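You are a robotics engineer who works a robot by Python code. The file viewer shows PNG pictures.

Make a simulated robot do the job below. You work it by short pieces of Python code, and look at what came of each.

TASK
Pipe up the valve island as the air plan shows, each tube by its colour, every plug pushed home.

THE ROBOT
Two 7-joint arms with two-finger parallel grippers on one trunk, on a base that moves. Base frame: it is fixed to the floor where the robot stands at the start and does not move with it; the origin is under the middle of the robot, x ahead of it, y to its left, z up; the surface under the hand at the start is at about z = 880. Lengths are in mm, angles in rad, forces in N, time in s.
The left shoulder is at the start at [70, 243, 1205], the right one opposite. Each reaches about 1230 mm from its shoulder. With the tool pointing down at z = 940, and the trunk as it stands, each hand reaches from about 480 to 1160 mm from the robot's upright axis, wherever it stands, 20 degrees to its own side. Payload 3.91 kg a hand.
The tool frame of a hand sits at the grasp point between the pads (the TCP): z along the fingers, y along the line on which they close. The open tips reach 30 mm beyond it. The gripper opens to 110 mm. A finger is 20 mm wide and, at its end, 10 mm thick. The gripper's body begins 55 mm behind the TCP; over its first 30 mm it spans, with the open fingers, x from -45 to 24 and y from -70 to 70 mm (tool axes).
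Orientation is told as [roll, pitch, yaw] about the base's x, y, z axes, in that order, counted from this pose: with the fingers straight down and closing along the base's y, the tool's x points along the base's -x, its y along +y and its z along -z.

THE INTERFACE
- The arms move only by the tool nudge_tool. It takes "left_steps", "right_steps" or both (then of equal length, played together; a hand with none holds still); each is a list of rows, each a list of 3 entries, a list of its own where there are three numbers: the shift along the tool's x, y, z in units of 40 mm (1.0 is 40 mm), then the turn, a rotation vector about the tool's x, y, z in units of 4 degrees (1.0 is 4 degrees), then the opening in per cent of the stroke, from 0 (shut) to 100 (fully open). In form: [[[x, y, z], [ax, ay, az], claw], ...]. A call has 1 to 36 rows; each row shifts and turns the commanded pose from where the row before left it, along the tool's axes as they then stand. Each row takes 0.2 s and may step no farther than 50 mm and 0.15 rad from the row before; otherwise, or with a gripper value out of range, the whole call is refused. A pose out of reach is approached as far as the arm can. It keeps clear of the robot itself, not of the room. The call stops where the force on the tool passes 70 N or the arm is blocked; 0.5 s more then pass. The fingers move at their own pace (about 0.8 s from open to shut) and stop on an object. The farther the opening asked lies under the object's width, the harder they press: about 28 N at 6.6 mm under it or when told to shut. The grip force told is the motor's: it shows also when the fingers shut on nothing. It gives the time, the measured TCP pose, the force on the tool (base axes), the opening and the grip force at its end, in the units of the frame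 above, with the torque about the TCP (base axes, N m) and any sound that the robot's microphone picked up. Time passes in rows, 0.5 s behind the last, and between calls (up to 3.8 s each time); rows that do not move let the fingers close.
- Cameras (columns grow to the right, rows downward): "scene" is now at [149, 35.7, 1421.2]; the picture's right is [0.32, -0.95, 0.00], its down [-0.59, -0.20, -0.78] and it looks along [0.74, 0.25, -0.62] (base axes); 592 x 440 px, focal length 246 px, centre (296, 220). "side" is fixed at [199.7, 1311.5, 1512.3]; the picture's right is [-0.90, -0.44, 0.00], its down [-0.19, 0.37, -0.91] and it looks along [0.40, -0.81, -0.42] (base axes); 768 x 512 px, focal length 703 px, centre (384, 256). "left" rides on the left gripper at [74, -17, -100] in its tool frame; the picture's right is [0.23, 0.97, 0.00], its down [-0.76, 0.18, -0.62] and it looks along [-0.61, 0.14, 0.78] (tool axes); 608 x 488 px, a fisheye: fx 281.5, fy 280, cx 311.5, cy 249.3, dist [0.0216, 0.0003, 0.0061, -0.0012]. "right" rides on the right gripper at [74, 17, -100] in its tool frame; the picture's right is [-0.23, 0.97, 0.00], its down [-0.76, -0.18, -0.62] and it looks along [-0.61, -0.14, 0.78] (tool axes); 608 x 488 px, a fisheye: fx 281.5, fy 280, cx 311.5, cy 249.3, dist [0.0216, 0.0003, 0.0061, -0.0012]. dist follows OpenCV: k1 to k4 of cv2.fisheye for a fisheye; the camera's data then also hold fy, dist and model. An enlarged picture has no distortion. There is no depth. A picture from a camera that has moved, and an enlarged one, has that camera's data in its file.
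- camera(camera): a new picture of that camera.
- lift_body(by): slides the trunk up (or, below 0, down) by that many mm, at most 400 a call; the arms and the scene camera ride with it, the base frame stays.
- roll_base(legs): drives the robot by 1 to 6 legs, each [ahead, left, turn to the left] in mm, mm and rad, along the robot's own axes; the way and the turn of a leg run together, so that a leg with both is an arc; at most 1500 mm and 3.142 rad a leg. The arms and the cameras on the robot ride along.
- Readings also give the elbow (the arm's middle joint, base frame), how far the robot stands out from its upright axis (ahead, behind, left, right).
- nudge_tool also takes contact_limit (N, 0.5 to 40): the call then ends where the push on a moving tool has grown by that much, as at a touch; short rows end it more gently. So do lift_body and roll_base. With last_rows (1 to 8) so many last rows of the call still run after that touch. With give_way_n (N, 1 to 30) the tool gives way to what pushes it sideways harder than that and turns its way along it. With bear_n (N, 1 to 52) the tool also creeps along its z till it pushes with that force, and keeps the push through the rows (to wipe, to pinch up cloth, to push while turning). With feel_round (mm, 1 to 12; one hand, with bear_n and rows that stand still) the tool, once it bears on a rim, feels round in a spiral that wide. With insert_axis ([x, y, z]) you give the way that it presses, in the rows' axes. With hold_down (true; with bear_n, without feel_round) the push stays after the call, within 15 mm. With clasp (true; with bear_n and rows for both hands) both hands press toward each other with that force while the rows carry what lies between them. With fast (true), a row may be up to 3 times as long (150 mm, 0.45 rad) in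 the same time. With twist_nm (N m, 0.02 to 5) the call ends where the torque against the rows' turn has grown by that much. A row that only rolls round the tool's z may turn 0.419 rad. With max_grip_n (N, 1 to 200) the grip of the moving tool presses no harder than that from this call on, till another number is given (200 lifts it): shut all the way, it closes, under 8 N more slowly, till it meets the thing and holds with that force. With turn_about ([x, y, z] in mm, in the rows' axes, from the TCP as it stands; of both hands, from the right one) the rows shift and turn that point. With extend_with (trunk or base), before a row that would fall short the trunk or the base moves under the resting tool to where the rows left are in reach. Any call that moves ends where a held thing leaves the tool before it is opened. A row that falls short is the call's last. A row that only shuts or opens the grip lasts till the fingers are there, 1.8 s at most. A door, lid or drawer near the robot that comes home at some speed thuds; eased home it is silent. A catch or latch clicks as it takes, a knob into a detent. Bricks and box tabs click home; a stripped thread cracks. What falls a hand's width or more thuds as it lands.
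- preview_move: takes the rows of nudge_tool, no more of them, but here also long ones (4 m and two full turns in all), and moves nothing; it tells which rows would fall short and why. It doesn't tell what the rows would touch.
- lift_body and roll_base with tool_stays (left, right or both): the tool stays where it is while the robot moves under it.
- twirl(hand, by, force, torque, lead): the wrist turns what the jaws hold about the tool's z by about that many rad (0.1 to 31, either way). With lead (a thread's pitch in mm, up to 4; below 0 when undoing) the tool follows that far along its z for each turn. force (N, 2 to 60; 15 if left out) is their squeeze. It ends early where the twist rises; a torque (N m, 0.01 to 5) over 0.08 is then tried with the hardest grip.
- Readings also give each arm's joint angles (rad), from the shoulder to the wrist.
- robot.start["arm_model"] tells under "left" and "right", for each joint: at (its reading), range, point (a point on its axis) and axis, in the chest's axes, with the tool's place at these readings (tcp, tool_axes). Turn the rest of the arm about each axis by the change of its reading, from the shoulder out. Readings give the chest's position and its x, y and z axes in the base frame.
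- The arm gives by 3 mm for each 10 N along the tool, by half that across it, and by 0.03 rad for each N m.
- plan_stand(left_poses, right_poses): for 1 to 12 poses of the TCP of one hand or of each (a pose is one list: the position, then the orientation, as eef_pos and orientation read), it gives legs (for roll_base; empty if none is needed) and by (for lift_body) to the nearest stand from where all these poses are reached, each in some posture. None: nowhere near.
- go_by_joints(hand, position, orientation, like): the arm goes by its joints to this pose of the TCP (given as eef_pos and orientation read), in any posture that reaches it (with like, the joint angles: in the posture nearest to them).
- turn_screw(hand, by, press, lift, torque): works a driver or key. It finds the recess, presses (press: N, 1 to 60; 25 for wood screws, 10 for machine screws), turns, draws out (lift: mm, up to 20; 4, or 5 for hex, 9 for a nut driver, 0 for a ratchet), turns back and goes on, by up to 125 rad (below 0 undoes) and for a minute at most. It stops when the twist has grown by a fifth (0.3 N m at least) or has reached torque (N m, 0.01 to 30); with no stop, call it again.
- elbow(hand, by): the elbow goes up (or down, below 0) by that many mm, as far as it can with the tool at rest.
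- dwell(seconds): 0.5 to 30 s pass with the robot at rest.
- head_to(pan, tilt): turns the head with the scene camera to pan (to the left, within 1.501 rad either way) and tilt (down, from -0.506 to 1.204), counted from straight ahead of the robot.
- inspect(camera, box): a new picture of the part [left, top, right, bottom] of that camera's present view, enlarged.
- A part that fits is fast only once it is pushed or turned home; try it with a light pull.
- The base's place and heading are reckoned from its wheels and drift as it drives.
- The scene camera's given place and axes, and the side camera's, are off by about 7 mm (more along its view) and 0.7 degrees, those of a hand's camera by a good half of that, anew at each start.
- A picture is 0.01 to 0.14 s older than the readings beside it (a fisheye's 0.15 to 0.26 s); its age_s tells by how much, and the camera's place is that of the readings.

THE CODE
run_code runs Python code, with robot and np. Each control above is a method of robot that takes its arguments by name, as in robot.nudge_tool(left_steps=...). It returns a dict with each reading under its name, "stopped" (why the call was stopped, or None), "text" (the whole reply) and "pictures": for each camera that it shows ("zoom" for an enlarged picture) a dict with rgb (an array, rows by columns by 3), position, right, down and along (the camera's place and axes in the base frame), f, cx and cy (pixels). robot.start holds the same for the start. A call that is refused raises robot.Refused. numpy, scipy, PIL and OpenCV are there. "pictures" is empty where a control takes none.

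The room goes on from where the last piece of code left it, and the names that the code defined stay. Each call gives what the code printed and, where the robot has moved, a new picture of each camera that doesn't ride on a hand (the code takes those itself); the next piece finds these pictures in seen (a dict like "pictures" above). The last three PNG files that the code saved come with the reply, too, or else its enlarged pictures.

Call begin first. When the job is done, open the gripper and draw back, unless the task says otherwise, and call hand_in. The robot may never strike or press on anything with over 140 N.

Request:
begin()

```text
The code runs in /workdir/runs/start0.
time_s: 0.0
left_eef_pos: [574.1, 614.2, 1243.4]
left_orientation: [0.0, 0.001, 0.0]
left_contact_force: [-0.4, -0.7, 0.5]
left_wrist_torque: [-0.01, 0.0, 0.0]
left_gripper_width: 110.1
left_grasp_force: 0.1
left_joint angles: [0.089, 1.859, 0.155, 1.922, 1.922, -1.689, 0.382]
left_elbow: [88.8, 760.8, 1364.6]
right_eef_pos: [637.8, 68.8, 1275.4]
right_orientation: [-0.002, 0.0, 0.0]
right_contact_force: [0.5, 0.2, 0.5]
right_wrist_torque: [0.01, -0.01, 0.01]
right_gripper_width: 110.1
right_grasp_force: 0.0
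right_joint angles: [1.627, 0.326, -1.11, 1.843, -1.384, 2.011, -1.573]
right_elbow: [592.1, -385.8, 1252.2]
trunk travel left (down, up): [-650.0, 290.0]
robot x, y, heading: [-2.1, -1.5, 0.0]
stands out: [705.0, 270.0, 855.0, 465.0]
chest position: [9.5, 4.5, 1204.3]
chest axes: [[1.0, 0.0, -0.0079], [0.0, 1.0, -0.0042], [0.0079, 0.0042, 1.0]]
head pan, tilt: [0.328, 0.663]
at 0 s; pictures: scene, side
```

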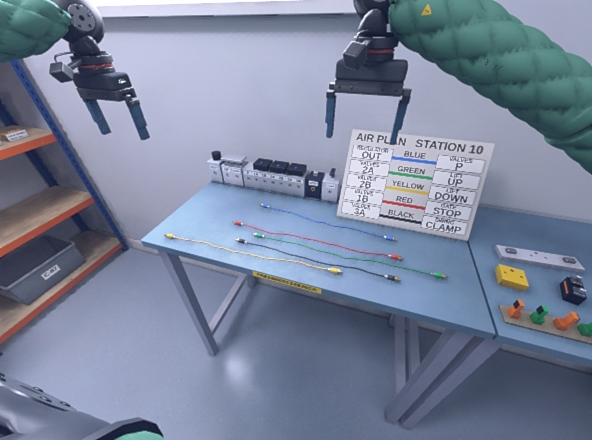

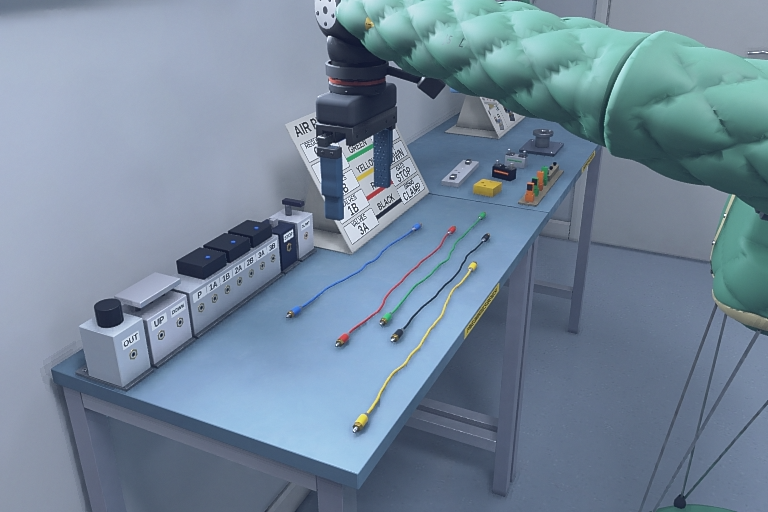

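```python
print(robot.start.keys())
print(robot.start['arm_model'])
from PIL import Image
def save(p,name):
    Image.fromarray(p['rgb']).save(name)
r=robot.inspect(camera='scene',box=[330,120,500,250]); save(r['pictures']['zoom'],'a.png')
r=robot.inspect(camera='scene',box=[200,135,350,215]); save(r['pictures']['zoom'],'b.png')
r=robot.inspect(camera='side',box=[60,180,330,400]); save(r['pictures']['zoom'],'c.png')
print({k:v for k,v in r['pictures']['zoom'].items() if k!='rgb'}, r['pictures']['zoom']['rgb'].shape)
print(r['text'])
```

```text
dict_keys(['stopped', 'text', 'time_s', 'left_eef_pos', 'left_orientation', 'left_contact_force', 'left_wrist_torque', 'left_gripper_width', 'left_grasp_force', 'left_joint angles', 'left_elbow', 'right_eef_pos', 'right_orientation', 'right_contact_force', 'right_wrist_torque', 'right_gripper_width', 'right_grasp_force', 'right_joint angles', 'right_elbow', 'trunk travel left (down, up)', 'robot x, y, heading', 'stands out', 'chest position', 'chest axes', 'head pan, tilt', 'pictures', 'arm_model'])
{'left': {'at': [0.08884, 1.85947, 0.15568, 1.92143, 1.92196, -1.68983, 0.38205], 'range': [[-1.15192, 2.96706], [-0.40143, 2.56563], [-2.56563, 2.56563], [0.03491, 2.51327], [-2.86234, 2.86234], [-2.00713, 2.00713], [-3.00197, 3.00197]], 'point': [[60.5, 150.8, 1.9], [60.5, 237.5, 2.2], [56.0, 392.8, 48.8], [81.6, 753.6, 166.6], [239.8, 727.1, 200.4], [551.9, 601.0, 244.5], [552.8, 601.5, 189.5]], 'axis': [[0.0, -1.0, -0.0042], [0.9953, -0.0004, 0.0966], [0.0275, -0.9575, -0.2873], [0.2458, 0.285, -0.9264], [-0.9194, 0.3713, -0.1297], [-0.3728, -0.9278, -0.0132], [-0.0153, -0.0081, 0.9999]], 'slides': [False, False, False, False, False, False, False], 'tcp': [554.8, 602.5, 54.5], 'tool_axes': [[-0.9999, 0.0002, -0.0153], [0.0001, 1.0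, 0.0081], [0.0153, 0.0081, -0.9999]]}, 'right': {'at': [1.62717, 0.32673, -1.1102, 1.84324, -1.3837, 2.01097, -1.57167], 'range': [[-1.15192, 2.96706], [-0.40143, 2.56563], [-2.56563, 2.56563], [0.03491, 2.51327], [-2.86234, 2.86234], [-2.00713, 2.00713], [-3.00197, 3.00197]], 'point': [[60.5, -160.9, 0.6], [60.5, -247.5, 0.2], [213.8, -299.6, 9.8], [581.2, -389.8, 49.6], [616.7, -248.8, 125.5], [614.8, 57.3, 272.2], [615.6, 57.7, 217.2]], 'axis': [[0.0, -1.0, -0.0042], [0.0641, 0.0042, -0.9979], [0.9452, -0.3211, 0.0594], [-0.1998, -0.4247, 0.883], [-0.0056, 0.9017, 0.4324], [-0.9999, 0.001, -0.015], [0.0151, 0.0071, -0.9999]], 'slides': [False, False, False, False, False, False, False], 'tcp': [617.7, 58.7, 82.3], 'tool_axes': [[-0.9999, 0.0, -0.0151], [-0.0001, 1.0, 0.0071], [0.0151, 0.0071, -0.9999]]}}
{'position': array([ 199.7, 1311.5, 1512.3]), 'right': array([-0.8959, -0.4442,  0.    ]), 'down': array([-0.1858,  0.3747, -0.9083]), 'along': array([ 0.4035, -0.8138, -0.4182]), 'f': 1636.9, 'cx': 823.9, 'cy': 176.9, 'age_s': 0.07} (512, 768, 3)
2.33 times; it has an f, cx and cy of its own
at 0 s; pictures: a.png, b.png, c.png
```

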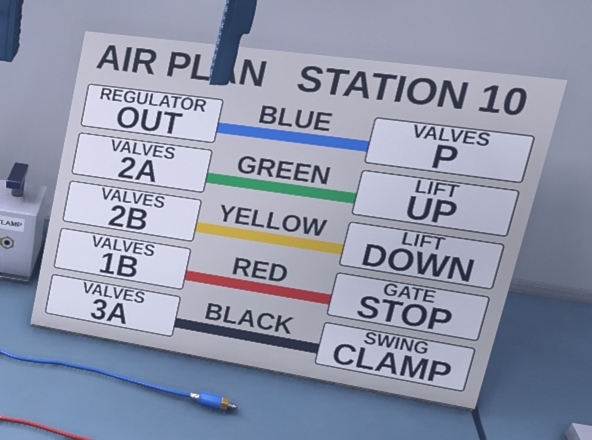

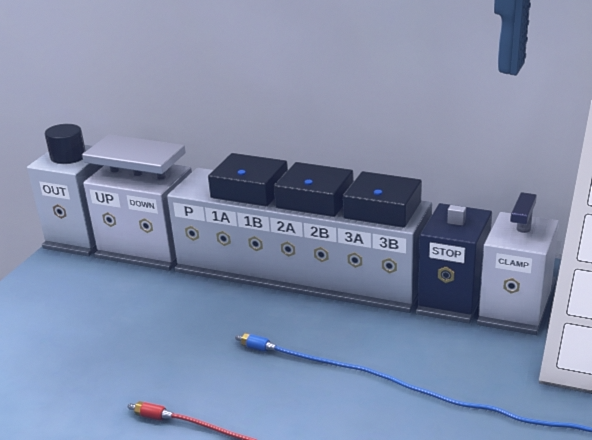

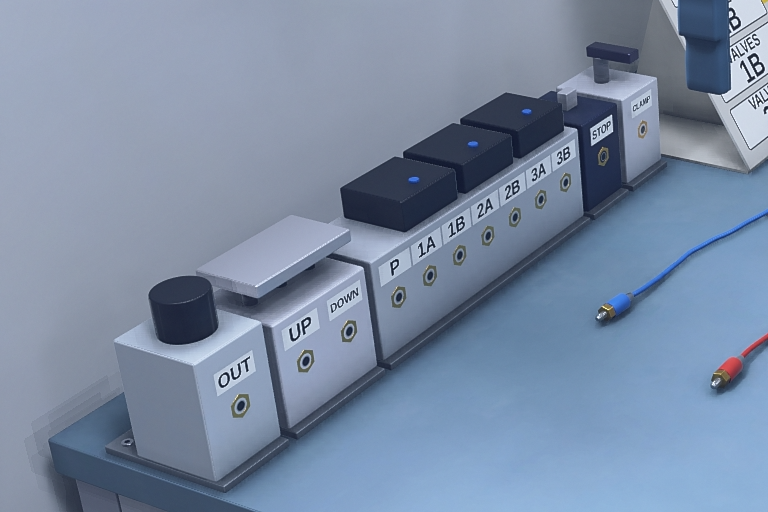

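```python
import cv2
from scipy.spatial.transform import Rotation as Rot
np.set_printoptions(precision=3,suppress=True,linewidth=150)
def ray(p,u,v):
    if p.get('dist') is not None and p.get('model','')!='pinhole' and 'fy' in p:
        K=np.array([[p['f'],0,p['cx']],[0,p['fy'],p['cy']],[0,0,1.]])
        x,y=cv2.fisheye.undistortPoints(np.array([[[u,v]]],float),K,np.array(p['dist'],float)).ravel()
    else:
        x=(u-p['cx'])/p['f']; y=(v-p['cy'])/p['f']
    d=np.array(p['along'])+x*np.array(p['right'])+y*np.array(p['down'])
    return np.array(p['position'],float),d/np.linalg.norm(d)
def tri(rays):
    A=np.zeros((3,3));b=np.zeros(3)
    for o,d in rays:
        M=np.eye(3)-np.outer(d,d);A+=M;b+=M@o
    X=np.linalg.solve(A,b)
    return X,[float(np.linalg.norm(np.cross(X-o,d))) for o,d in rays]
def onz(p,u,v,z):
    o,d=ray(p,u,v);return o+d*(z-o[2])/d[2]
def proj(p,X):
    X=np.array(X,float)-p['position']
    c=np.array([X@p['right'],X@p['down'],X@p['along']])
    if p.get('dist') is not None and 'fy' in p:
        K=np.array([[p['f'],0,p['cx']],[0,p['fy'],p['cy']],[0,0,1.]])
        return cv2.fisheye.distortPoints(np.array([[[c[0]/c[2],c[1]/c[2]]]]),K,np.array(p['dist'],float)).ravel()
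    return np.array([p['cx']+p['f']*c[0]/c[2],p['cy']+p['f']*c[1]/c[2]])
zb=robot.inspect(camera='scene',box=[200,135,350,215])['pictures']['zoom']
zc=robot.inspect(camera='side',box=[60,180,330,400])['pictures']['zoom']
names=['OUT','UP','DOWN','P','1A','1B','2A','2B','3A','3B','STOP','CLAMP']
pb=[(59,211),(109,219),(146,226),(192,233),(223,238),(255,243),(288,249),(321,254),(355,260),(389,265),(446,274),(511,285)]
pc=[(240,405),(305,361),(349,330),(398,296),(430,275),(459,255),(488,235),(515,217),(541,199),(566,182),(603,156),(642,129)]
for n,a,b in zip(names,pb,pc):
    print(n,*tri([ray(zb,*a),ray(zc,*b)]))
S=robot.start['pictures']['scene'];D=robot.start['pictures']['side']
for n,a,b in [('blueL',(263,205),(293,314)),('blueR',(391,238),(416,228)),('redL',(237,223),(342,341)),('redR',(397,258),(451,230)),('greenL',(258,235),(385,319)),('greenR',(441,276),(482,216)),('blackL',(240,241),(397,336)),('blackR',(393,278),(486,237)),('yelL',(169,237),(360,423)),('yelR',(335,270),(473,266)),('tablecorner',(142,241),(357,476))]:
    print(n,*tri([ray(S,*a),ray(D,*b)]))
r=robot.camera(camera='left');save(r['pictures']['left'],'a.png');print({k:v for k,v in r['pictures']['left'].items() if k!='rgb'})
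r=robot.camera(camera='right');save(r['pictures']['right'],'b.png')
r=robot.inspect(camera='side',box=[270,280,430,440]); save(r['pictures']['zoom'],'c.png')
```

```text
OUT [940.651 668.452 927.2  ] [4.851489012750356, 4.851489012750642]
UP [941.554 607.302 927.39 ] [4.603548313121422, 4.6035483131214185]
DOWN [941.59  562.53  927.716] [5.373305012787269, 5.373305012787008]
P [942.463 508.872 928.383] [5.242275984511084, 5.2422759845111315]
1A [942.009 473.011 928.931] [4.984530761665255, 4.9845307616648675]
1B [942.851 437.293 929.054] [4.889468657487404, 4.889468657487589]
2A [942.861 400.6   929.27 ] [5.258908292488052, 5.258908292487949]
2B [943.234 364.903 929.571] [4.907177616353626, 4.9071776163538665]
3A [943.514 328.595 929.718] [5.192877631685039, 5.192877631685125]
3B [943.459 292.984 930.557] [4.922362043201117, 4.922362043200604]
STOP [944.724 235.032 930.982] [4.982173780841125, 4.982173780841138]
CLAMP [945.234 170.691 931.483] [5.293521732639323, 5.293521732639688]
blueL [833.027 397.815 889.068] [2.668349697328662, 2.6683496973286753]
blueR [798.198 -65.829 889.699] [3.4109404686071794, 3.4109404686068365]
redL [708.727 438.043 888.047] [3.70319255891957, 3.703192558919636]
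redR [717.888 -86.048 889.796] [6.065761469302478, 6.065761469302744]
greenL [675.439 342.277 889.301] [4.087119831575826, 4.08711983157584]
greenR [ 683.75  -199.289  891.429] [4.676274709764995, 4.67627470976514]
blackL [632.079 383.852 888.766] [4.118992633588386, 4.118992633588442]
blackR [631.663 -75.722 894.454] [4.372833121010846, 4.372833121010741]
yelL [579.569 612.766 884.927] [5.220039101394143, 5.220039101394074]
yelR [607.839  76.316 894.082] [3.477914269658994, 3.477914269658756]
tablecorner [542.585 693.883 872.362] [2.804522289806867, 2.804522289806788]
{'position': array([ 500.3,  595.5, 1344.7]), 'right': array([-0.227,  0.974, -0.001]), 'down': array([0.761, 0.178, 0.623]), 'along': array([ 0.607,  0.141, -0.782]), 'f': 281.5, 'cx': 311.5, 'cy': 249.3, 'fy': 280.0, 'dist': array([ 0.022,  0.   ,  0.006, -0.001]), 'model': 'fisheye', 'age_s': 0.208}
at 0 s; pictures: a.png, b.png, c.png
```

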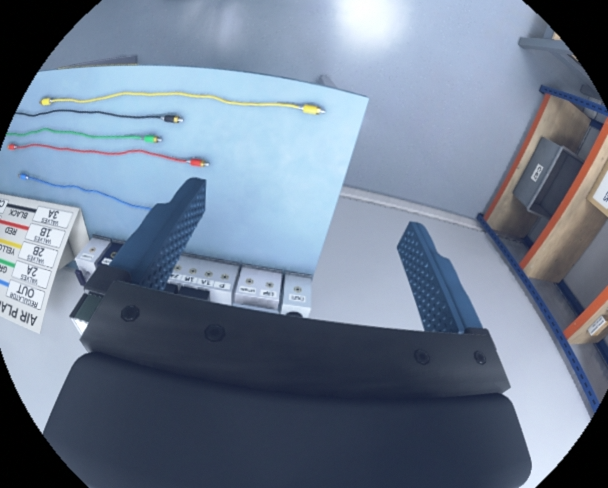

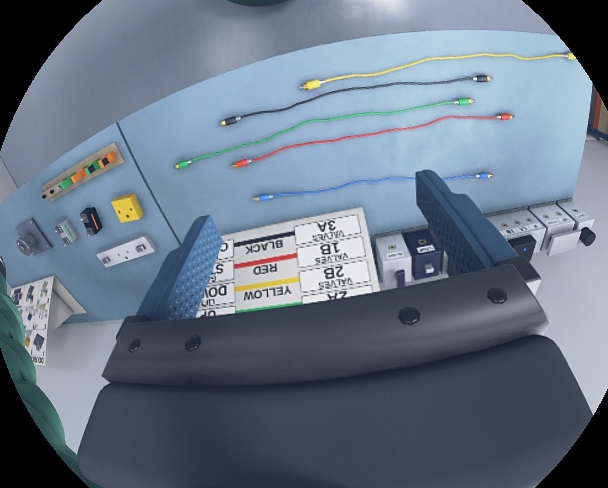

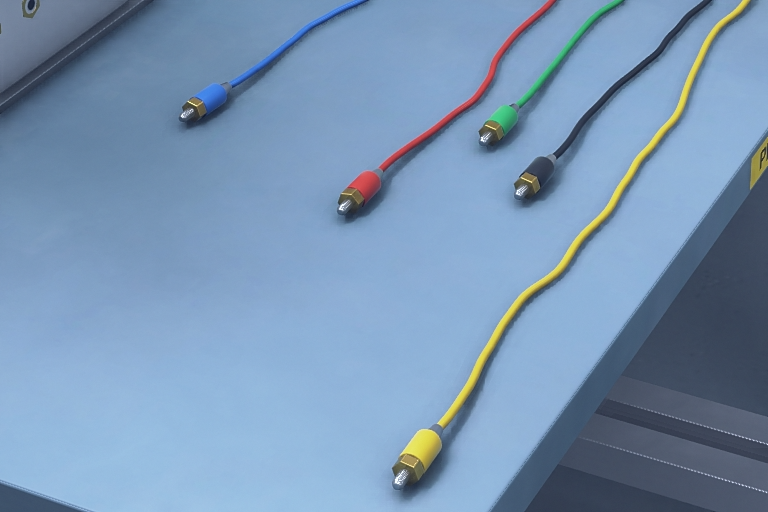

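```python
print(onz(S,0,340,60),onz(S,85,268,60), onz(S,215,353,0))
L=[[915,668,955,0,0,0],[915,170,955,0,0,0],[580,613,915,0,0,1.57],[833,398,915,0,0,1.57],[632,384,915,0,0,1.57],[675,342,915,0,0,1.57]]
R=[[915,509,955,0,0,0],[915,170,955,0,0,0],[608,76,915,0,0,-1.57],[684,-199,915,0,0,-1.57],[798,-66,915,0,0,-1.57]]
print(robot.plan_stand(left_poses=L)['text'])
print(robot.plan_stand(right_poses=R)['text'])
print(robot.plan_stand(left_poses=L,right_poses=R)['text'])
r=robot.head_to(pan=1.3,tilt=0.8); print(r['text'])
```

```text
[ 241.954 1782.809   60.   ] [ 765.703 1829.018   60.   ] [581.537 652.379   0.   ]
legs: [[75.0, 75.0, 0.0]]
by: 0.0
legs: [[150.0, 300.0, 0.0]]
by: 0.0
legs: [[150.0, 300.0, 0.0]]
by: 100.0
time_s: 1.6
left_eef_pos: [574.2, 614.7, 1243.5]
left_orientation: [-0.002, 0.003, 0.0]
left_contact_force: [-0.2, -0.2, 0.2]
left_wrist_torque: [0.01, 0.0, 0.02]
left_gripper_width: 110.1
left_grasp_force: 0.0
left_joint angles: [0.087, 1.859, 0.157, 1.92, 1.923, -1.691, 0.38]
left_elbow: [88.8, 760.8, 1364.6]
right_eef_pos: [637.7, 68.4, 1274.9]
right_orientation: [-0.002, 0.002, 0.0]
right_contact_force: [-0.5, 0.2, -0.4]
right_wrist_torque: [0.01, -0.01, -0.01]
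right_gripper_width: 110.1
right_grasp_force: 0.1
right_joint angles: [1.627, 0.326, -1.11, 1.843, -1.382, 2.012, -1.571]
right_elbow: [592.1, -385.8, 1252.2]
trunk travel left (down, up): [-650.0, 290.0]
robot x, y, heading: [-2.1, -1.5, 0.0]
stands out: [705.0, 270.0, 855.0, 465.0]
chest position: [9.5, 4.6, 1204.2]
chest axes: [[1.0, 0.0, -0.0079], [0.0, 1.0, -0.0042], [0.0079, 0.0042, 1.0]]
head pan, tilt: [1.299, 0.799]
at 2 s; pictures: scene, side
```

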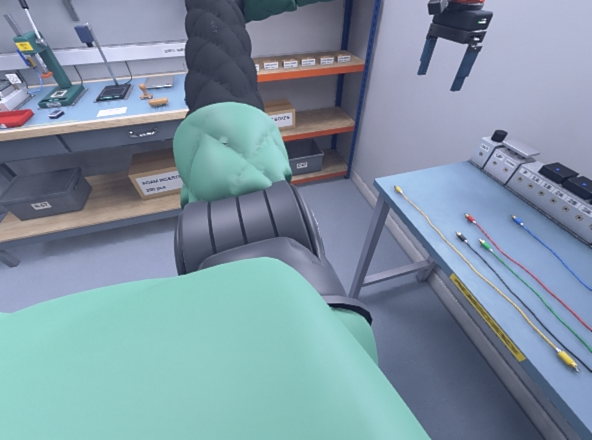

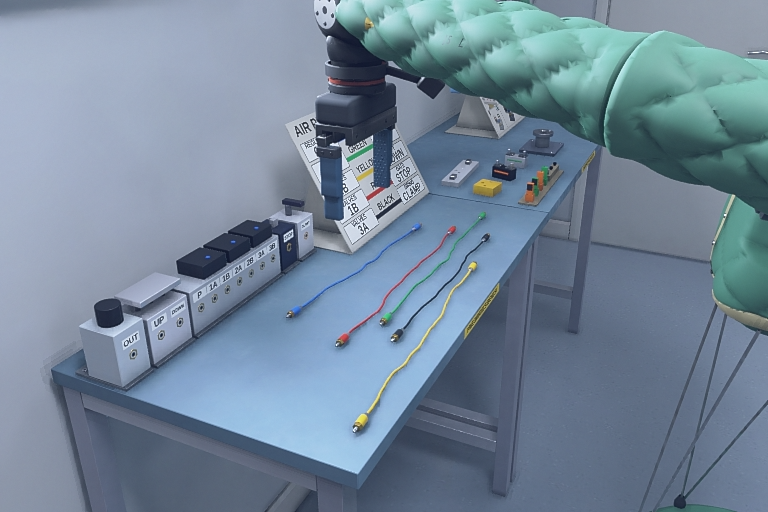

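```python
r=robot.head_to(pan=0.0,tilt=0.65)
r=robot.roll_base(legs=[[120,300,0]]); print(r['text'])
r=robot.dwell(seconds=1); print(r['text'])
```

```text
time_s: 6.3
left_eef_pos: [693.0, 907.0, 1246.7]
left_orientation: [0.002, 0.001, -0.002]
left_contact_force: [0.5, 0.1, 0.3]
left_wrist_torque: [0.0, 0.01, -0.02]
left_gripper_width: 110.1
left_grasp_force: 0.0
left_joint angles: [0.089, 1.861, 0.157, 1.923, 1.923, -1.691, 0.384]
left_elbow: [212.9, 1056.8, 1366.1]
right_eef_pos: [755.6, 362.1, 1276.2]
right_orientation: [0.0, 0.002, -0.001]
right_contact_force: [0.2, -0.6, -0.2]
right_wrist_torque: [-0.02, 0.01, 0.01]
right_gripper_width: 110.1
right_grasp_force: 0.0
right_joint angles: [1.627, 0.33, -1.11, 1.847, -1.382, 2.012, -1.571]
right_elbow: [709.5, -87.4, 1251.5]
trunk travel left (down, up): [-650.0, 290.0]
robot x, y, heading: [117.9, 297.0, 0.0]
stands out: [704.0, 270.0, 853.0, 468.0]
chest position: [127.0, 300.6, 1204.7]
chest axes: [[1.0, -0.0013, -0.0074], [0.0012, 1.0, -0.0029], [0.0074, 0.0029, 1.0]]
head pan, tilt: [0.002, 0.648]
time_s: 7.3
left_eef_pos: [693.8, 909.4, 1243.9]
left_orientation: [-0.002, 0.003, -0.002]
left_contact_force: [-1.1, -0.8, 1.2]
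left_mean force: [0.04, 0.0, -0.35]
left_wrist_torque: [0.01, -0.05, -0.01]
left_gripper_width: 110.1
left_grasp_force: 0.1
left_joint angles: [0.087, 1.859, 0.157, 1.922, 1.923, -1.689, 0.382]
left_elbow: [214.8, 1056.0, 1367.5]
right_eef_pos: [756.1, 365.3, 1274.5]
right_orientation: [-0.004, 0.002, -0.001]
right_contact_force: [-0.5, 0.1, 0.2]
right_mean force: [0.1, -0.13, 0.19]
right_wrist_torque: [0.0, 0.02, 0.01]
right_gripper_width: 110.1
right_grasp_force: 0.0
right_joint angles: [1.627, 0.328, -1.11, 1.845, -1.382, 2.012, -1.571]
right_elbow: [709.5, -87.4, 1251.5]
trunk travel left (down, up): [-650.0, 290.0]
robot x, y, heading: [117.7, 296.6, 0.0]
stands out: [705.0, 270.0, 855.0, 465.0]
chest position: [127.9, 301.1, 1204.3]
chest axes: [[1.0, -0.0015, -0.008], [0.0015, 1.0, -0.0044], [0.008, 0.0044, 1.0]]
head pan, tilt: [0.002, 0.648]
at 7 s; pictures: scene, side
```

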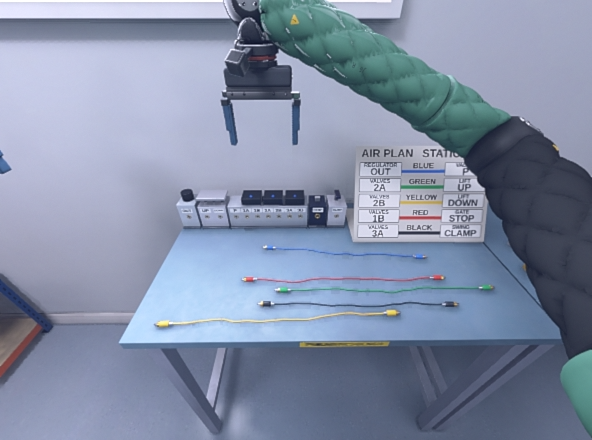

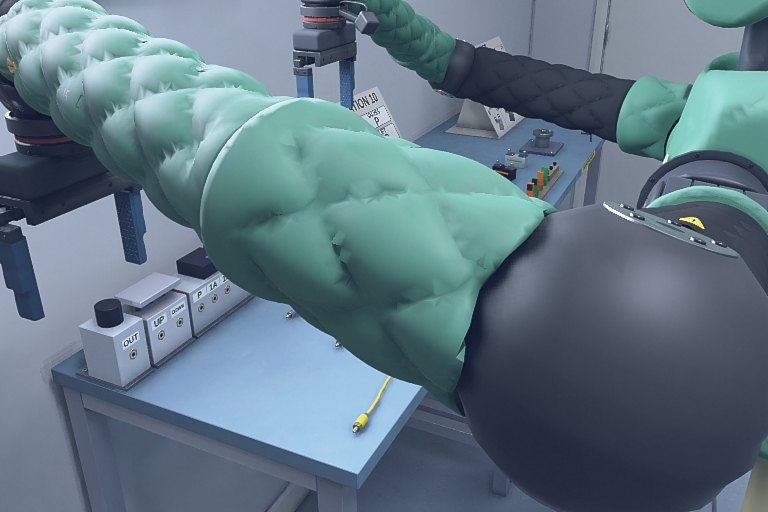

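```python
R0=np.diag([-1.,1,-1])
def RM(rpy): return Rot.from_euler('xyz',rpy).as_matrix()@R0
def RPY(R): return Rot.from_matrix(R@R0).as_euler('xyz')
ST={'r':r}
CLAW={'left':100.,'right':100.}
def upd(r):
    if 'left_eef_pos' in r: ST['r']=r
    return r
def pose(h):
    r=ST['r'];return np.array(r[h+'_eef_pos'],float),RM(r[h+'_orientation'])
def rows_to(p0,Ra,p1,Rb,claw,step=25.,astep=0.1,nmin=1):
    rv=Rot.from_matrix(Ra.T@Rb).as_rotvec()
    n=int(max(nmin,np.ceil(np.linalg.norm(p1-p0)/step),np.ceil(np.linalg.norm(rv)/astep)))
    rows=[];Rc=Ra.copy();d=(p1-p0)/n;dR=Rot.from_rotvec(rv/n).as_matrix()
    for i in range(n):
        rows.append([list(map(float,Rc.T@d/40.)),list(map(float,np.degrees(rv/n)/4.)),float(claw)])
        Rc=Rc@dR
    return rows
def brief(h,r=None):
    r=r or ST['r']
    print(h,'pos',r[h+'_eef_pos'],'ori',r[h+'_orientation'],'F',r[h+'_contact_force'],'T',r[h+'_wrist_torque'],'w',r[h+'_gripper_width'],'g',r[h+'_grasp_force'],'stop',r['stopped'],'t',r['time_s'])
    ex=[l for l in r['text'].split('\n') if not any(l.startswith(k) for k in ['time_s','left_eef','right_eef','left_ori','right_ori','left_contact','right_contact','left_wrist','right_wrist','left_gr','right_gr','left_joint','right_joint','left_elbow','right_elbow','trunk travel','robot x','stands out','chest','head pan','at ','left_mean','right_mean'])]
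    if ex: print('   ',ex)
def nudge(h,rows,**kw):
    return upd(robot.nudge_tool(**{h+'_steps':rows},**kw))
def move(h,pos,rpy=None,claw=None,step=25.,astep=0.1,quiet=False,settle=1,**kw):
    p0,Ra=pose(h)
    Rb=Ra if rpy is None else (RM(rpy) if np.ndim(rpy)==1 else rpy)
    if claw is not None: CLAW[h]=claw
    rows=rows_to(p0,Ra,np.array(pos,float),Rb,CLAW[h],step,astep)
    rows+= [[[0,0,0],[0,0,0],float(CLAW[h])]]*settle
    while rows:
        r=nudge(h,rows[:36],**kw);rows=rows[36:]
        if r['stopped']: break
    if not quiet or r['stopped']: brief(h)
    return r
def prev(h,pos,rpy):
    p0,Ra=pose(h)
    rows=rows_to(p0,Ra,np.array(pos,float),RM(rpy),CLAW[h],45,0.14)
    print(robot.preview_move(**{h+'_steps':rows})['text'])
def cam(c,name=None):
    p=robot.camera(camera=c)['pictures'][c]
    if c in('left','right'): p['tcp'],p['R']=pose(c)
    if name: save(p,name)
    return p
def zoom(c,box,name=None):
    p=robot.inspect(camera=c,box=[float(b) for b in box])['pictures']['zoom']
    if c in('left','right'): p['tcp'],p['R']=pose(c)
    if name: save(p,name)
    return p
prev('right',[820,380,1020],[0,-0.3,0])
move('right',[820,380,1020],[0,-0.3,0])
p=cam('right','a.png')
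print({k:v for k,v in p.items() if k!='rgb'})
```

```text
every row is in reach
right pos [819.4, 377.9, 1022.4] ori [0.002, -0.299, -0.004] F [0.1, -0.6, 0.2] T [-0.01, -0.02, -0.03] w 110.1 g 0.1 stop None t 10.7
    ["right joints allow a turn about the tool's z of: [4.887, -1.396]"]
{'position': array([ 721.8,  396.3, 1095.5]), 'right': array([0.221, 0.973, 0.067]), 'down': array([ 0.545, -0.18 ,  0.819]), 'along': array([ 0.809, -0.144, -0.57 ]), 'f': 281.5, 'cx': 311.5, 'cy': 249.3, 'fy': 280.0, 'dist': array([ 0.022,  0.   ,  0.006, -0.001]), 'model': 'fisheye', 'age_s': 0.232, 'tcp': array([ 819.4,  377.9, 1022.4]), 'R': array([[-0.956,  0.003,  0.295],
       [ 0.004,  1.   ,  0.001],
       [-0.295,  0.002, -0.956]])}
at 11 s; pictures: scene, side, a.png
```

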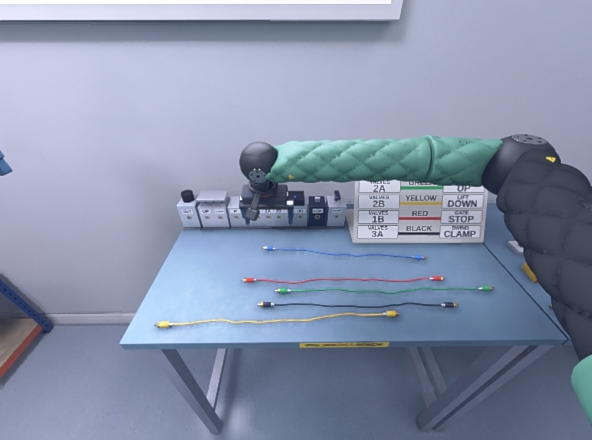

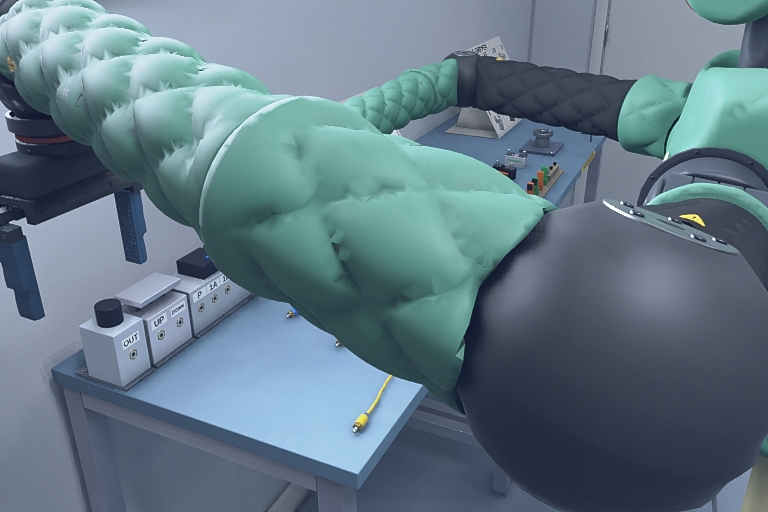

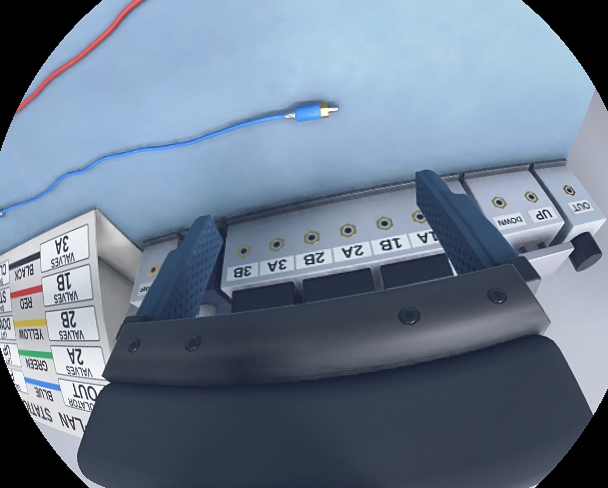

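```python
z=zoom('right',[297,190,399,272],'a.png');print({k:v for k,v in z.items() if k!='rgb'},z['rgb'].shape)
z2=zoom('right',[260,70,362,152],'b.png');print({k:v for k,v in z2.items() if k!='rgb'})
z3=zoom('scene',[165,180,265,240],'c.png')
```

```text
{'position': array([ 721.8,  396.3, 1095.5]), 'right': array([0.221, 0.973, 0.067]), 'down': array([ 0.545, -0.18 ,  0.819]), 'along': array([ 0.809, -0.144, -0.57 ]), 'f': 1610.5, 'cx': 84.0, 'cy': 415.0, 'age_s': 0.232, 'tcp': array([ 819.4,  377.9, 1022.4]), 'R': array([[-0.956,  0.003,  0.295],
       [ 0.004,  1.   ,  0.001],
       [-0.295,  0.002, -0.956]])} (608, 608, 3)
{'position': array([ 721.8,  396.3, 1095.5]), 'right': array([0.221, 0.973, 0.067]), 'down': array([ 0.545, -0.18 ,  0.819]), 'along': array([ 0.809, -0.144, -0.57 ]), 'f': 1441.6, 'cx': 307.0, 'cy': 1101.2, 'age_s': 0.232, 'tcp': array([ 819.4,  377.9, 1022.4]), 'R': array([[-0.956,  0.003,  0.295],
       [ 0.004,  1.   ,  0.001],
       [-0.295,  0.002, -0.956]])}
at 11 s; pictures: a.png, b.png, c.png
```

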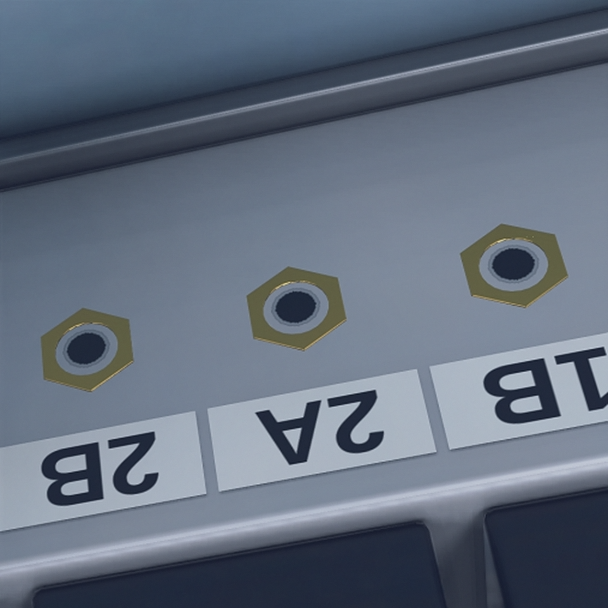

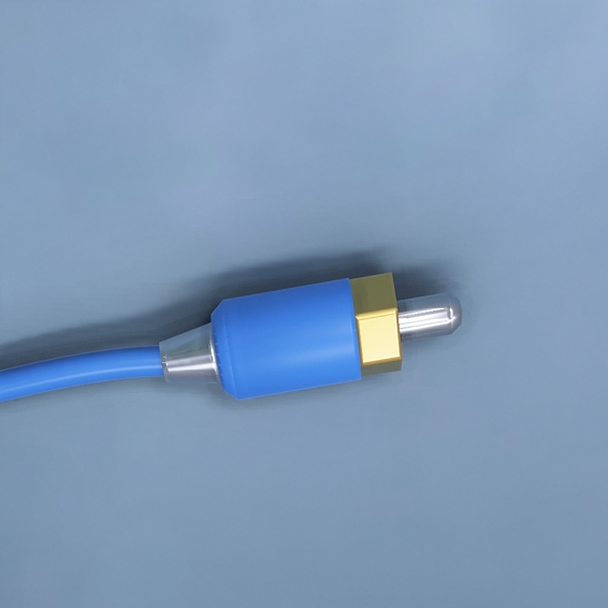

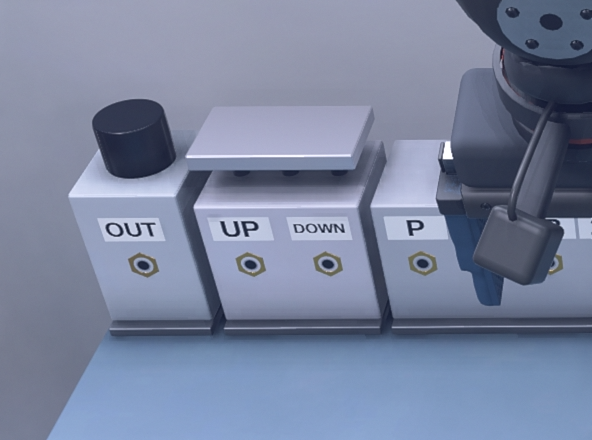

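```python
PORT={n:np.array([943.,y,929.]) for n,y in zip(names,[668.5,607.3,562.5,508.9,473,437.3,400.6,364.9,328.6,293,235,170.7])}
def find_ports(z):
    im=z['rgb'].astype(float)
    R_,G_,B_=im[...,0],im[...,1],im[...,2]
    m=((R_+G_)/2-B_>10)&(R_>0.8*G_)&(R_<1.45*G_)
    m=cv2.morphologyEx(m.astype(np.uint8),cv2.MORPH_CLOSE,np.ones((5,5),np.uint8))
    cs,hi=cv2.findContours(m,cv2.RETR_CCOMP,cv2.CHAIN_APPROX_NONE)
    out=[]
    if hi is None: return out
    for c,h_ in zip(cs,hi[0]):
        if h_[3]!=-1 or h_[2]==-1: continue
        A=cv2.contourArea(c)
        if A<500: continue
        x,y,w,hh=cv2.boundingRect(c)
        if x<2 or y<2 or x+w>im.shape[1]-2 or y+hh>im.shape[0]-2: continue
        if A/cv2.contourArea(cv2.convexHull(c))<0.93: continue
        # largest hole
        k=h_[2];best=None
        while k!=-1:
            if best is None or cv2.contourArea(cs[k])>cv2.contourArea(cs[best]): best=k
            k=hi[0][k][0]
        a=cv2.contourArea(cs[best])
        if not .2<a/A<.65: continue
        M=cv2.moments(c);M2=cv2.moments(cs[best])
        c1=np.array([M['m10'],M['m01']])/M['m00'];c2=np.array([M2['m10'],M2['m01']])/M2['m00']
        if np.linalg.norm(c1-c2)>0.08*np.sqrt(A): continue
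        out.append((c1[0]+.5,c1[1]+.5,A))
    return out
print(find_ports(z))
OBS={'left':[],'right':[]}
def survey(h,which=None,store=True,tol=13):
    p=cam(h);got={}
    for n in (which or names):
        if n in got: continue
        X=PORT[n]; c=(X-p['position'])@p['along']/np.linalg.norm(X-p['position'])
        if c<0.68: continue
        u,v=proj(p,X)
        if not(55<u<553 and 55<v<433): continue
        z=zoom(h,[u-51,v-51,u+51,v+51])
        for (a,b,A) in find_ports(z):
            o,d=ray(z,a,b);Y=o+d*(PORT[n][0]-o[0])/d[0]
            m=min(names,key=lambda k:np.linalg.norm(PORT[k]-Y))
            if np.linalg.norm(PORT[m]-Y)<tol and m not in got:
                got[m]=(o,d,Y)
    if store: OBS[h].append(dict(tcp=p['tcp'],R=p['R'],cam=p,got=got))
    print({k:np.round(v[2][1:],1).tolist() for k,v in got.items()})
    return got
g=survey('right')
```

```text
[(np.float64(86.97713072490143), np.float64(350.1755838641189), 5495.0), (np.float64(296.32161915361127), np.float64(308.9379191279285), 5840.5), (np.float64(513.9292616152669), np.float64(266.0652629036154), 6209.5)]
{'DOWN': [561.5, 924.7], 'UP': [606.7, 924.4], 'OUT': [669.7, 924.0], '1B': [432.0, 925.7], '2B': [358.2, 926.3], '2A': [395.1, 926.0], '3B': [284.7, 926.8], '3A': [321.4, 926.5], 'CLAMP': [159.4, 927.9]}
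at 11 s; pictures: 031_zoom.png, 032_zoom.png, 033_zoom.png
```

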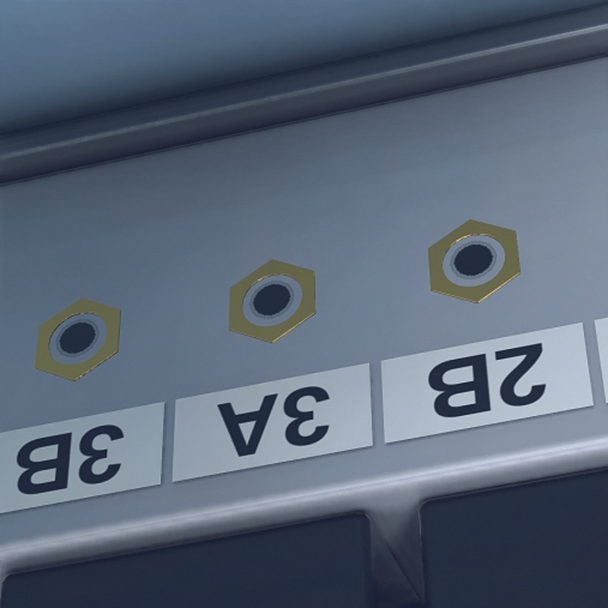

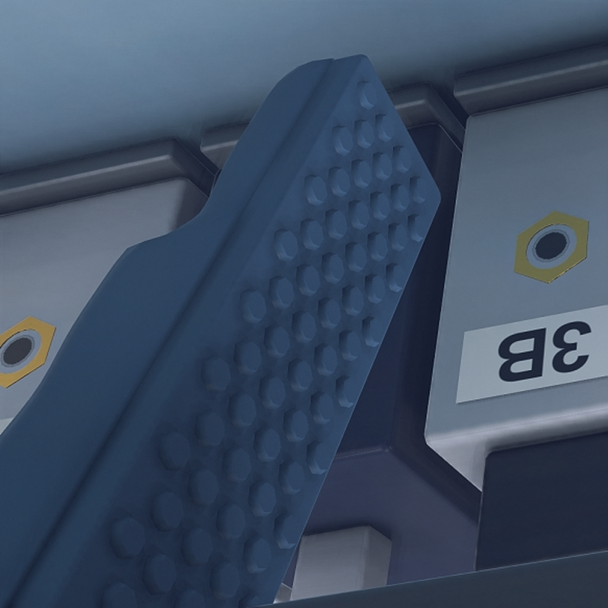

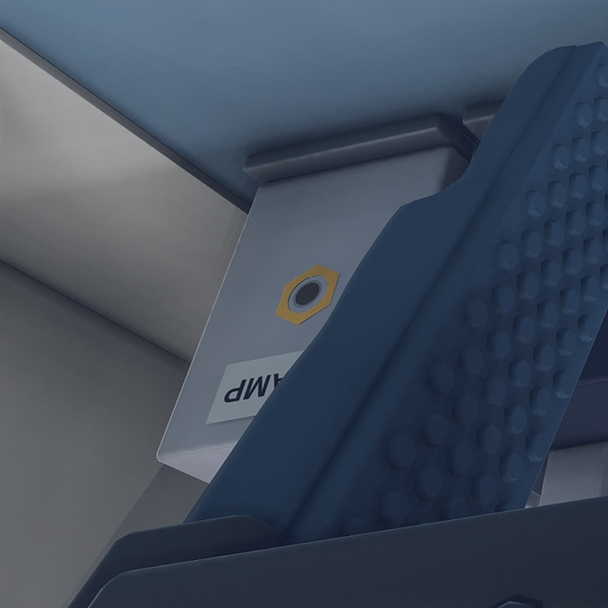

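```python
# board corners from start views (scene start, side)
print('board TL',*tri([ray(S,353,129),ray(D,286,124)]))
print('board BL',*tri([ray(S,336,215),ray(D,353,252)]))
print('board BR',*tri([ray(S,469,240),ray(D,430,192)]))
print('knob top',*tri([ray(zb,63,130),ray(zc,182,292)]))
print('lift front left',*tri([ray(zb,83,153),ray(zc,254,287)]))
print('lift front right',*tri([ray(zb,166,166),ray(zc,350,232)]))
print('sol1 led',*tri([ray(zb,241,172),ray(zc,414,180)]))
print('clamp arm',*tri([ray(zb,518,211),ray(zc,634,52)]))
for n,y in zip(names,[664,603,559,505,469,432,396,359,323,287,228,164]): PORT[n]=np.array([938.,y,928.])
for P_,o_ in [([850,400,985],[0,0,0]),([850,300,990],[0,-0.5,0.5]),([840,470,990],[0,-0.5,-0.5]),([860,540,980],[0.25,-0.2,0]),([860,330,980],[-0.25,-0.2,0]),([870,230,975],[0,-0.1,0]),([800,420,960],[0,-0.7,0])]:
    move('right',P_,o_)
    upd(robot.dwell(seconds=0.5))
    survey('right')
cam('right','a.png');
```

```text
board TL [1011.737  123.81  1149.021] [5.58701259128726, 5.5870125912875075]
board BL [859.05  124.312 892.708] [4.633367995906938, 4.633367995906754]
board BR [ 861.679 -297.003  894.203] [3.0892684526624516, 3.089268452662455]
knob top [ 975.514  668.867 1003.814] [3.6072296898012803, 3.6072296898011156]
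lift front left [951.833 631.481 994.233] [4.327517865389547, 4.327517865389352]
lift front right [954.534 536.723 992.102] [3.564735153129138, 3.5647351531292695]
sol1 led [962.445 455.97  995.923] [4.965750244496277, 4.965750244496358]
clamp arm [ 949.538  172.084 1006.05 ] [3.936085616913573, 3.936085616913433]
right pos [848.3, 401.1, 986.2] ori [0.002, -0.003, 0.002] F [-0.1, 0.1, -0.3] T [0.02, 0.02, -0.01] w 110.1 g 0.0 stop None t 12.0
    ["right joints allow a turn about the tool's z of: [4.712, -1.222]"]
{'UP': [603.3, 927.5], '1A': [467.4, 929.3], '1B': [431.1, 929.8], '2A': [395.0, 930.4], '3A': [322.9, 931.3], '2B': [358.9, 930.8], '3B': [287.1, 931.8], 'CLAMP': [165.3, 933.6]}
right pos [852.6, 299.9, 993.0] ori [-0.004, -0.493, 0.504] F [-0.3, 0.2, 0.3] T [0.05, 0.0, 0.0] w 110.1 g 0.0 stop None t 14.5
    ["right joints allow a turn about the tool's z of: [5.934, -0.873]"]
{'OUT': [670.4, 927.3], '1B': [435.2, 927.9], '2A': [398.8, 928.1], '2B': [362.3, 928.2], '3A': [325.9, 928.3], '3B': [289.5, 928.4], 'STOP': [231.0, 928.6], 'CLAMP': [165.5, 928.8]}
right pos [836.3, 468.9, 986.3] ori [0.004, -0.501, -0.501] F [-0.5, -0.1, -0.4] T [-0.02, -0.03, -0.02] w 110.1 g 0.0 stop None t 17.9
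    ["right joints allow a turn about the tool's z of: [4.189, -1.92]"]
{'DOWN': [559.5, 928.8], '1A': [468.8, 929.4], '2A': [396.4, 929.9], '1B': [432.5, 929.6], '3B': [288.0, 930.8], '3A': [324.1, 930.6], '2B': [360.3, 930.3], 'STOP': [229.8, 931.2]}
right pos [864.0, 541.3, 979.4] ori [0.254, -0.195, -0.004] F [-0.6, 0.1, 0.1] T [-0.03, -0.02, 0.01] w 110.1 g 0.1 stop None t 20.4
    ["right joints allow a turn about the tool's z of: [5.236, -1.222]"]
{'UP': [602.1, 929.1], 'DOWN': [557.7, 929.4], 'P': [503.3, 929.9], '1A': [467.1, 930.1], '2B': [358.6, 931.1]}
right pos [859.2, 332.1, 982.3] ori [-0.255, -0.204, 0.001] F [0.2, 0.1, 0.9] T [-0.03, 0.03, 0.01] w 110.1 g 0.1 stop None t 23.4
    ["right joints allow a turn about the tool's z of: [4.712, -1.222]"]
{'1A': [469.7, 929.0], 'P': [505.9, 928.6], '2B': [361.5, 929.9], '3B': [289.7, 930.5], '3A': [325.6, 930.1], 'STOP': [232.1, 931.1]}
right pos [871.4, 228.9, 974.4] ori [-0.005, -0.098, 0.003] F [-0.2, -0.3, -1.3] T [0.02, -0.02, -0.01] w 110.1 g 0.1 stop None t 25.5
    ["right joints allow a turn about the tool's z of: [5.061, -1.047]"]
{'2A': [397.3, 930.7], '1B': [433.5, 930.7], '3B': [288.9, 930.9], 'STOP': [231.0, 930.9], 'CLAMP': [166.1, 930.9]}
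right pos [799.8, 422.7, 958.1] ori [-0.004, -0.698, 0.004] F [0.6, 0.2, -0.6] T [0.03, 0.02, 0.0] w 110.1 g 0.0 stop None t 28.6
    ["right joints allow a turn about the tool's z of: [4.887, -2.269]"]
{'UP': [603.1, 927.9], 'OUT': [664.5, 927.7], '1A': [468.3, 928.2], 'P': [504.5, 928.1], '2A': [395.9, 928.5], '1B': [432.1, 928.3], '3A': [323.6, 928.6], '2B': [359.8, 928.5], 'CLAMP': [164.1, 929.0]}
at 29 s; pictures: scene, side, a.png
```

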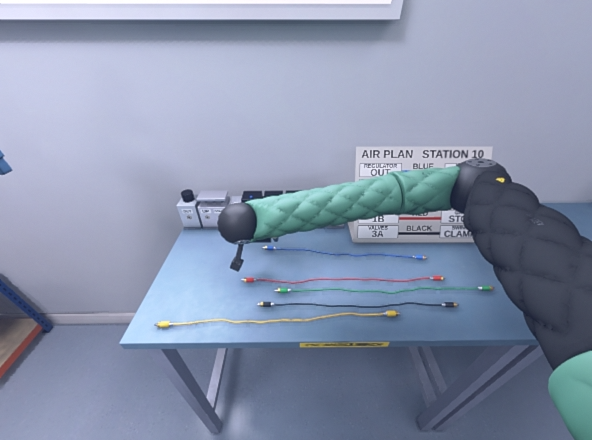

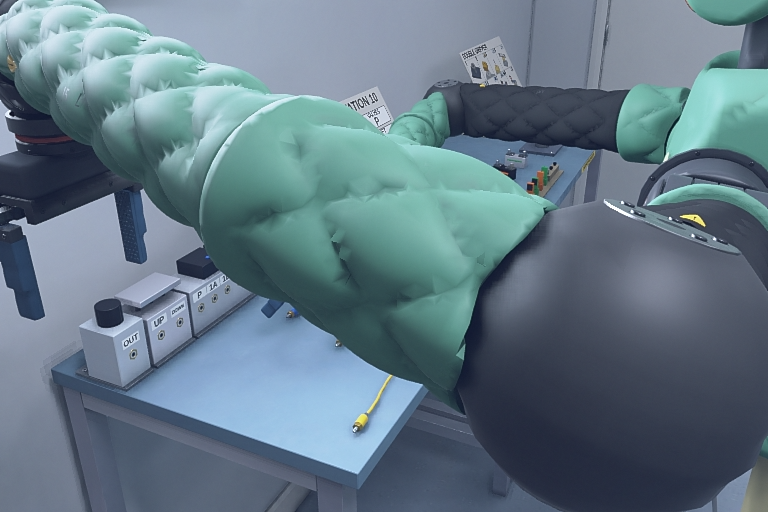

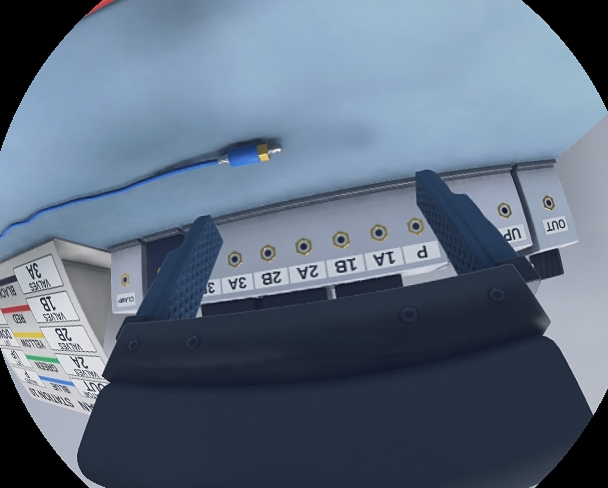

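```python
move('right',[700,-50,1120],[0,0,0])
prev('left',[800,600,1080],[0,-0.3,0])
move('left',[800,600,1080],[0,-0.3,0])
for P_,o_ in [([840,600,990],[0,-0.2,0]),([850,480,990],[0,-0.5,0.5]),([840,600,990],[0,-0.5,-0.5]),([860,540,980],[0.25,-0.2,0]),([860,400,980],[-0.25,-0.2,0]),([870,330,975],[0,0,0]),([800,450,960],[0,-0.7,0]),([870,640,975],[0,0,0])]:
    move('left',P_,o_)
    upd(robot.dwell(seconds=0.5))
    survey('left')
cam('left','a.png');
```

```text
right pos [699.0, -49.8, 1119.9] ori [0.004, -0.007, 0.002] F [0.2, -0.6, 0.3] T [-0.01, 0.01, 0.02] w 110.1 g 0.1 stop None t 34.1
    ["right joints allow a turn about the tool's z of: [5.061, -0.873]"]
every row is in reach
left pos [797.9, 602.6, 1080.3] ori [0.004, -0.301, 0.003] F [0.1, 0.1, -0.4] T [0.02, -0.01, 0.01] w 110.1 g 0.0 stop None t 38.5
    ["left joints allow a turn about the tool's z of: [4.014, -1.92]"]
left pos [842.8, 598.4, 990.1] ori [0.002, -0.203, -0.004] F [-0.2, 0.2, -0.1] T [0.0, 0.0, 0.01] w 110.1 g 0.0 stop None t 39.9
    ["left joints allow a turn about the tool's z of: [4.014, -2.094]"]
{'OUT': [661.0, 930.2], 'UP': [599.8, 930.4], 'DOWN': [555.9, 930.5], '1B': [430.9, 931.1], '2A': [395.4, 931.2], '2B': [359.9, 931.3]}
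left pos [846.9, 480.0, 992.5] ori [0.003, -0.498, 0.504] F [0.1, -0.2, 0.5] T [0.04, 0.01, 0.02] w 110.1 g 0.0 stop None t 41.9
    ["left joints allow a turn about the tool's z of: [4.887, -1.047]"]
{'OUT': [661.3, 931.5], 'UP': [599.9, 931.7], 'DOWN': [555.8, 931.9], 'P': [501.8, 932.1], '1A': [466.0, 932.3], '2A': [394.6, 932.7]}
left pos [839.7, 601.5, 988.8] ori [-0.005, -0.501, -0.504] F [-0.6, -0.5, -0.1] T [-0.03, 0.04, -0.03] w 110.1 g 0.1 stop None t 45.8
    ["left joints allow a turn about the tool's z of: [3.84, -2.443]"]
{'UP': [599.2, 932.1], 'DOWN': [555.1, 932.1], '1A': [465.5, 932.1], 'P': [501.2, 932.1], 'STOP': [231.0, 932.0], 'CLAMP': [167.7, 932.0]}
left pos [860.6, 539.1, 979.3] ori [0.247, -0.203, 0.005] F [-0.1, 0.5, 0.6] T [0.0, -0.02, -0.01] w 110.1 g 0.0 stop None t 49.1
    ["left joints allow a turn about the tool's z of: [4.189, -1.745]"]
{'UP': [598.8, 932.1], 'DOWN': [555.1, 932.3], 'P': [501.7, 932.3], '2A': [395.6, 932.8], '2B': [360.5, 932.9]}
left pos [861.3, 397.5, 979.2] ori [-0.238, -0.196, -0.005] F [0.9, -0.7, 1.0] T [0.0, 0.01, 0.02] w 110.1 g 0.0 stop None t 51.2
    ["left joints allow a turn about the tool's z of: [4.189, -1.745]"]
{'OUT': [659.1, 931.8], 'UP': [598.3, 931.9], '1A': [465.3, 932.2], '1B': [429.7, 932.3], '2A': [394.2, 932.3], '2B': [358.7, 932.4], '3A': [323.3, 932.5], 'STOP': [231.3, 932.9], 'CLAMP': [167.8, 932.9]}
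left pos [862.9, 374.9, 977.6] ori [-0.156, -0.127, -0.007] F [-0.1, 0.2, -0.6] T [0.03, 0.01, 0.03] w 110.1 g 0.1 stop None t 52.6
    ['left hand out of reach, approached as far as the arm can: row 2 (row 2: joint 1, 2 at its end (1 is at the shoulder); short by 11.0 mm and 0.052 rad)', "left joints allow a turn about the tool's z of: [4.189, -1.745]"]
{'DOWN': [553.6, 933.3], '1B': [429.3, 933.5], '2A': [394.0, 933.6], '2B': [358.6, 933.6], '3A': [323.4, 933.7], '3B': [288.7, 933.8], 'CLAMP': [168.7, 934.1]}
left pos [800.0, 450.0, 958.6] ori [-0.006, -0.698, 0.009] F [-0.3, 0.2, -0.2] T [-0.04, 0.01, -0.02] w 110.1 g 0.1 stop None t 54.9
    ["left joints allow a turn about the tool's z of: [4.887, -1.047]"]
{'OUT': [663.9, 931.3], 'DOWN': [558.0, 931.3], 'P': [503.8, 931.4], '1A': [467.7, 931.4], '1B': [431.7, 931.4], '2A': [395.8, 931.5], '3B': [288.6, 931.7], 'STOP': [231.2, 931.7], 'CLAMP': [167.1, 931.7]}
left pos [868.5, 643.5, 975.4] ori [-0.007, -0.007, -0.006] F [0.4, 0.2, 0.3] T [0.03, -0.02, 0.02] w 110.1 g 0.0 stop None t 57.7
    ["left joints allow a turn about the tool's z of: [3.665, -2.269]"]
{'OUT': [660.9, 930.9], 'UP': [600.4, 931.2], '1A': [468.3, 931.8]}
at 58 s; pictures: scene, side, a.png
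```

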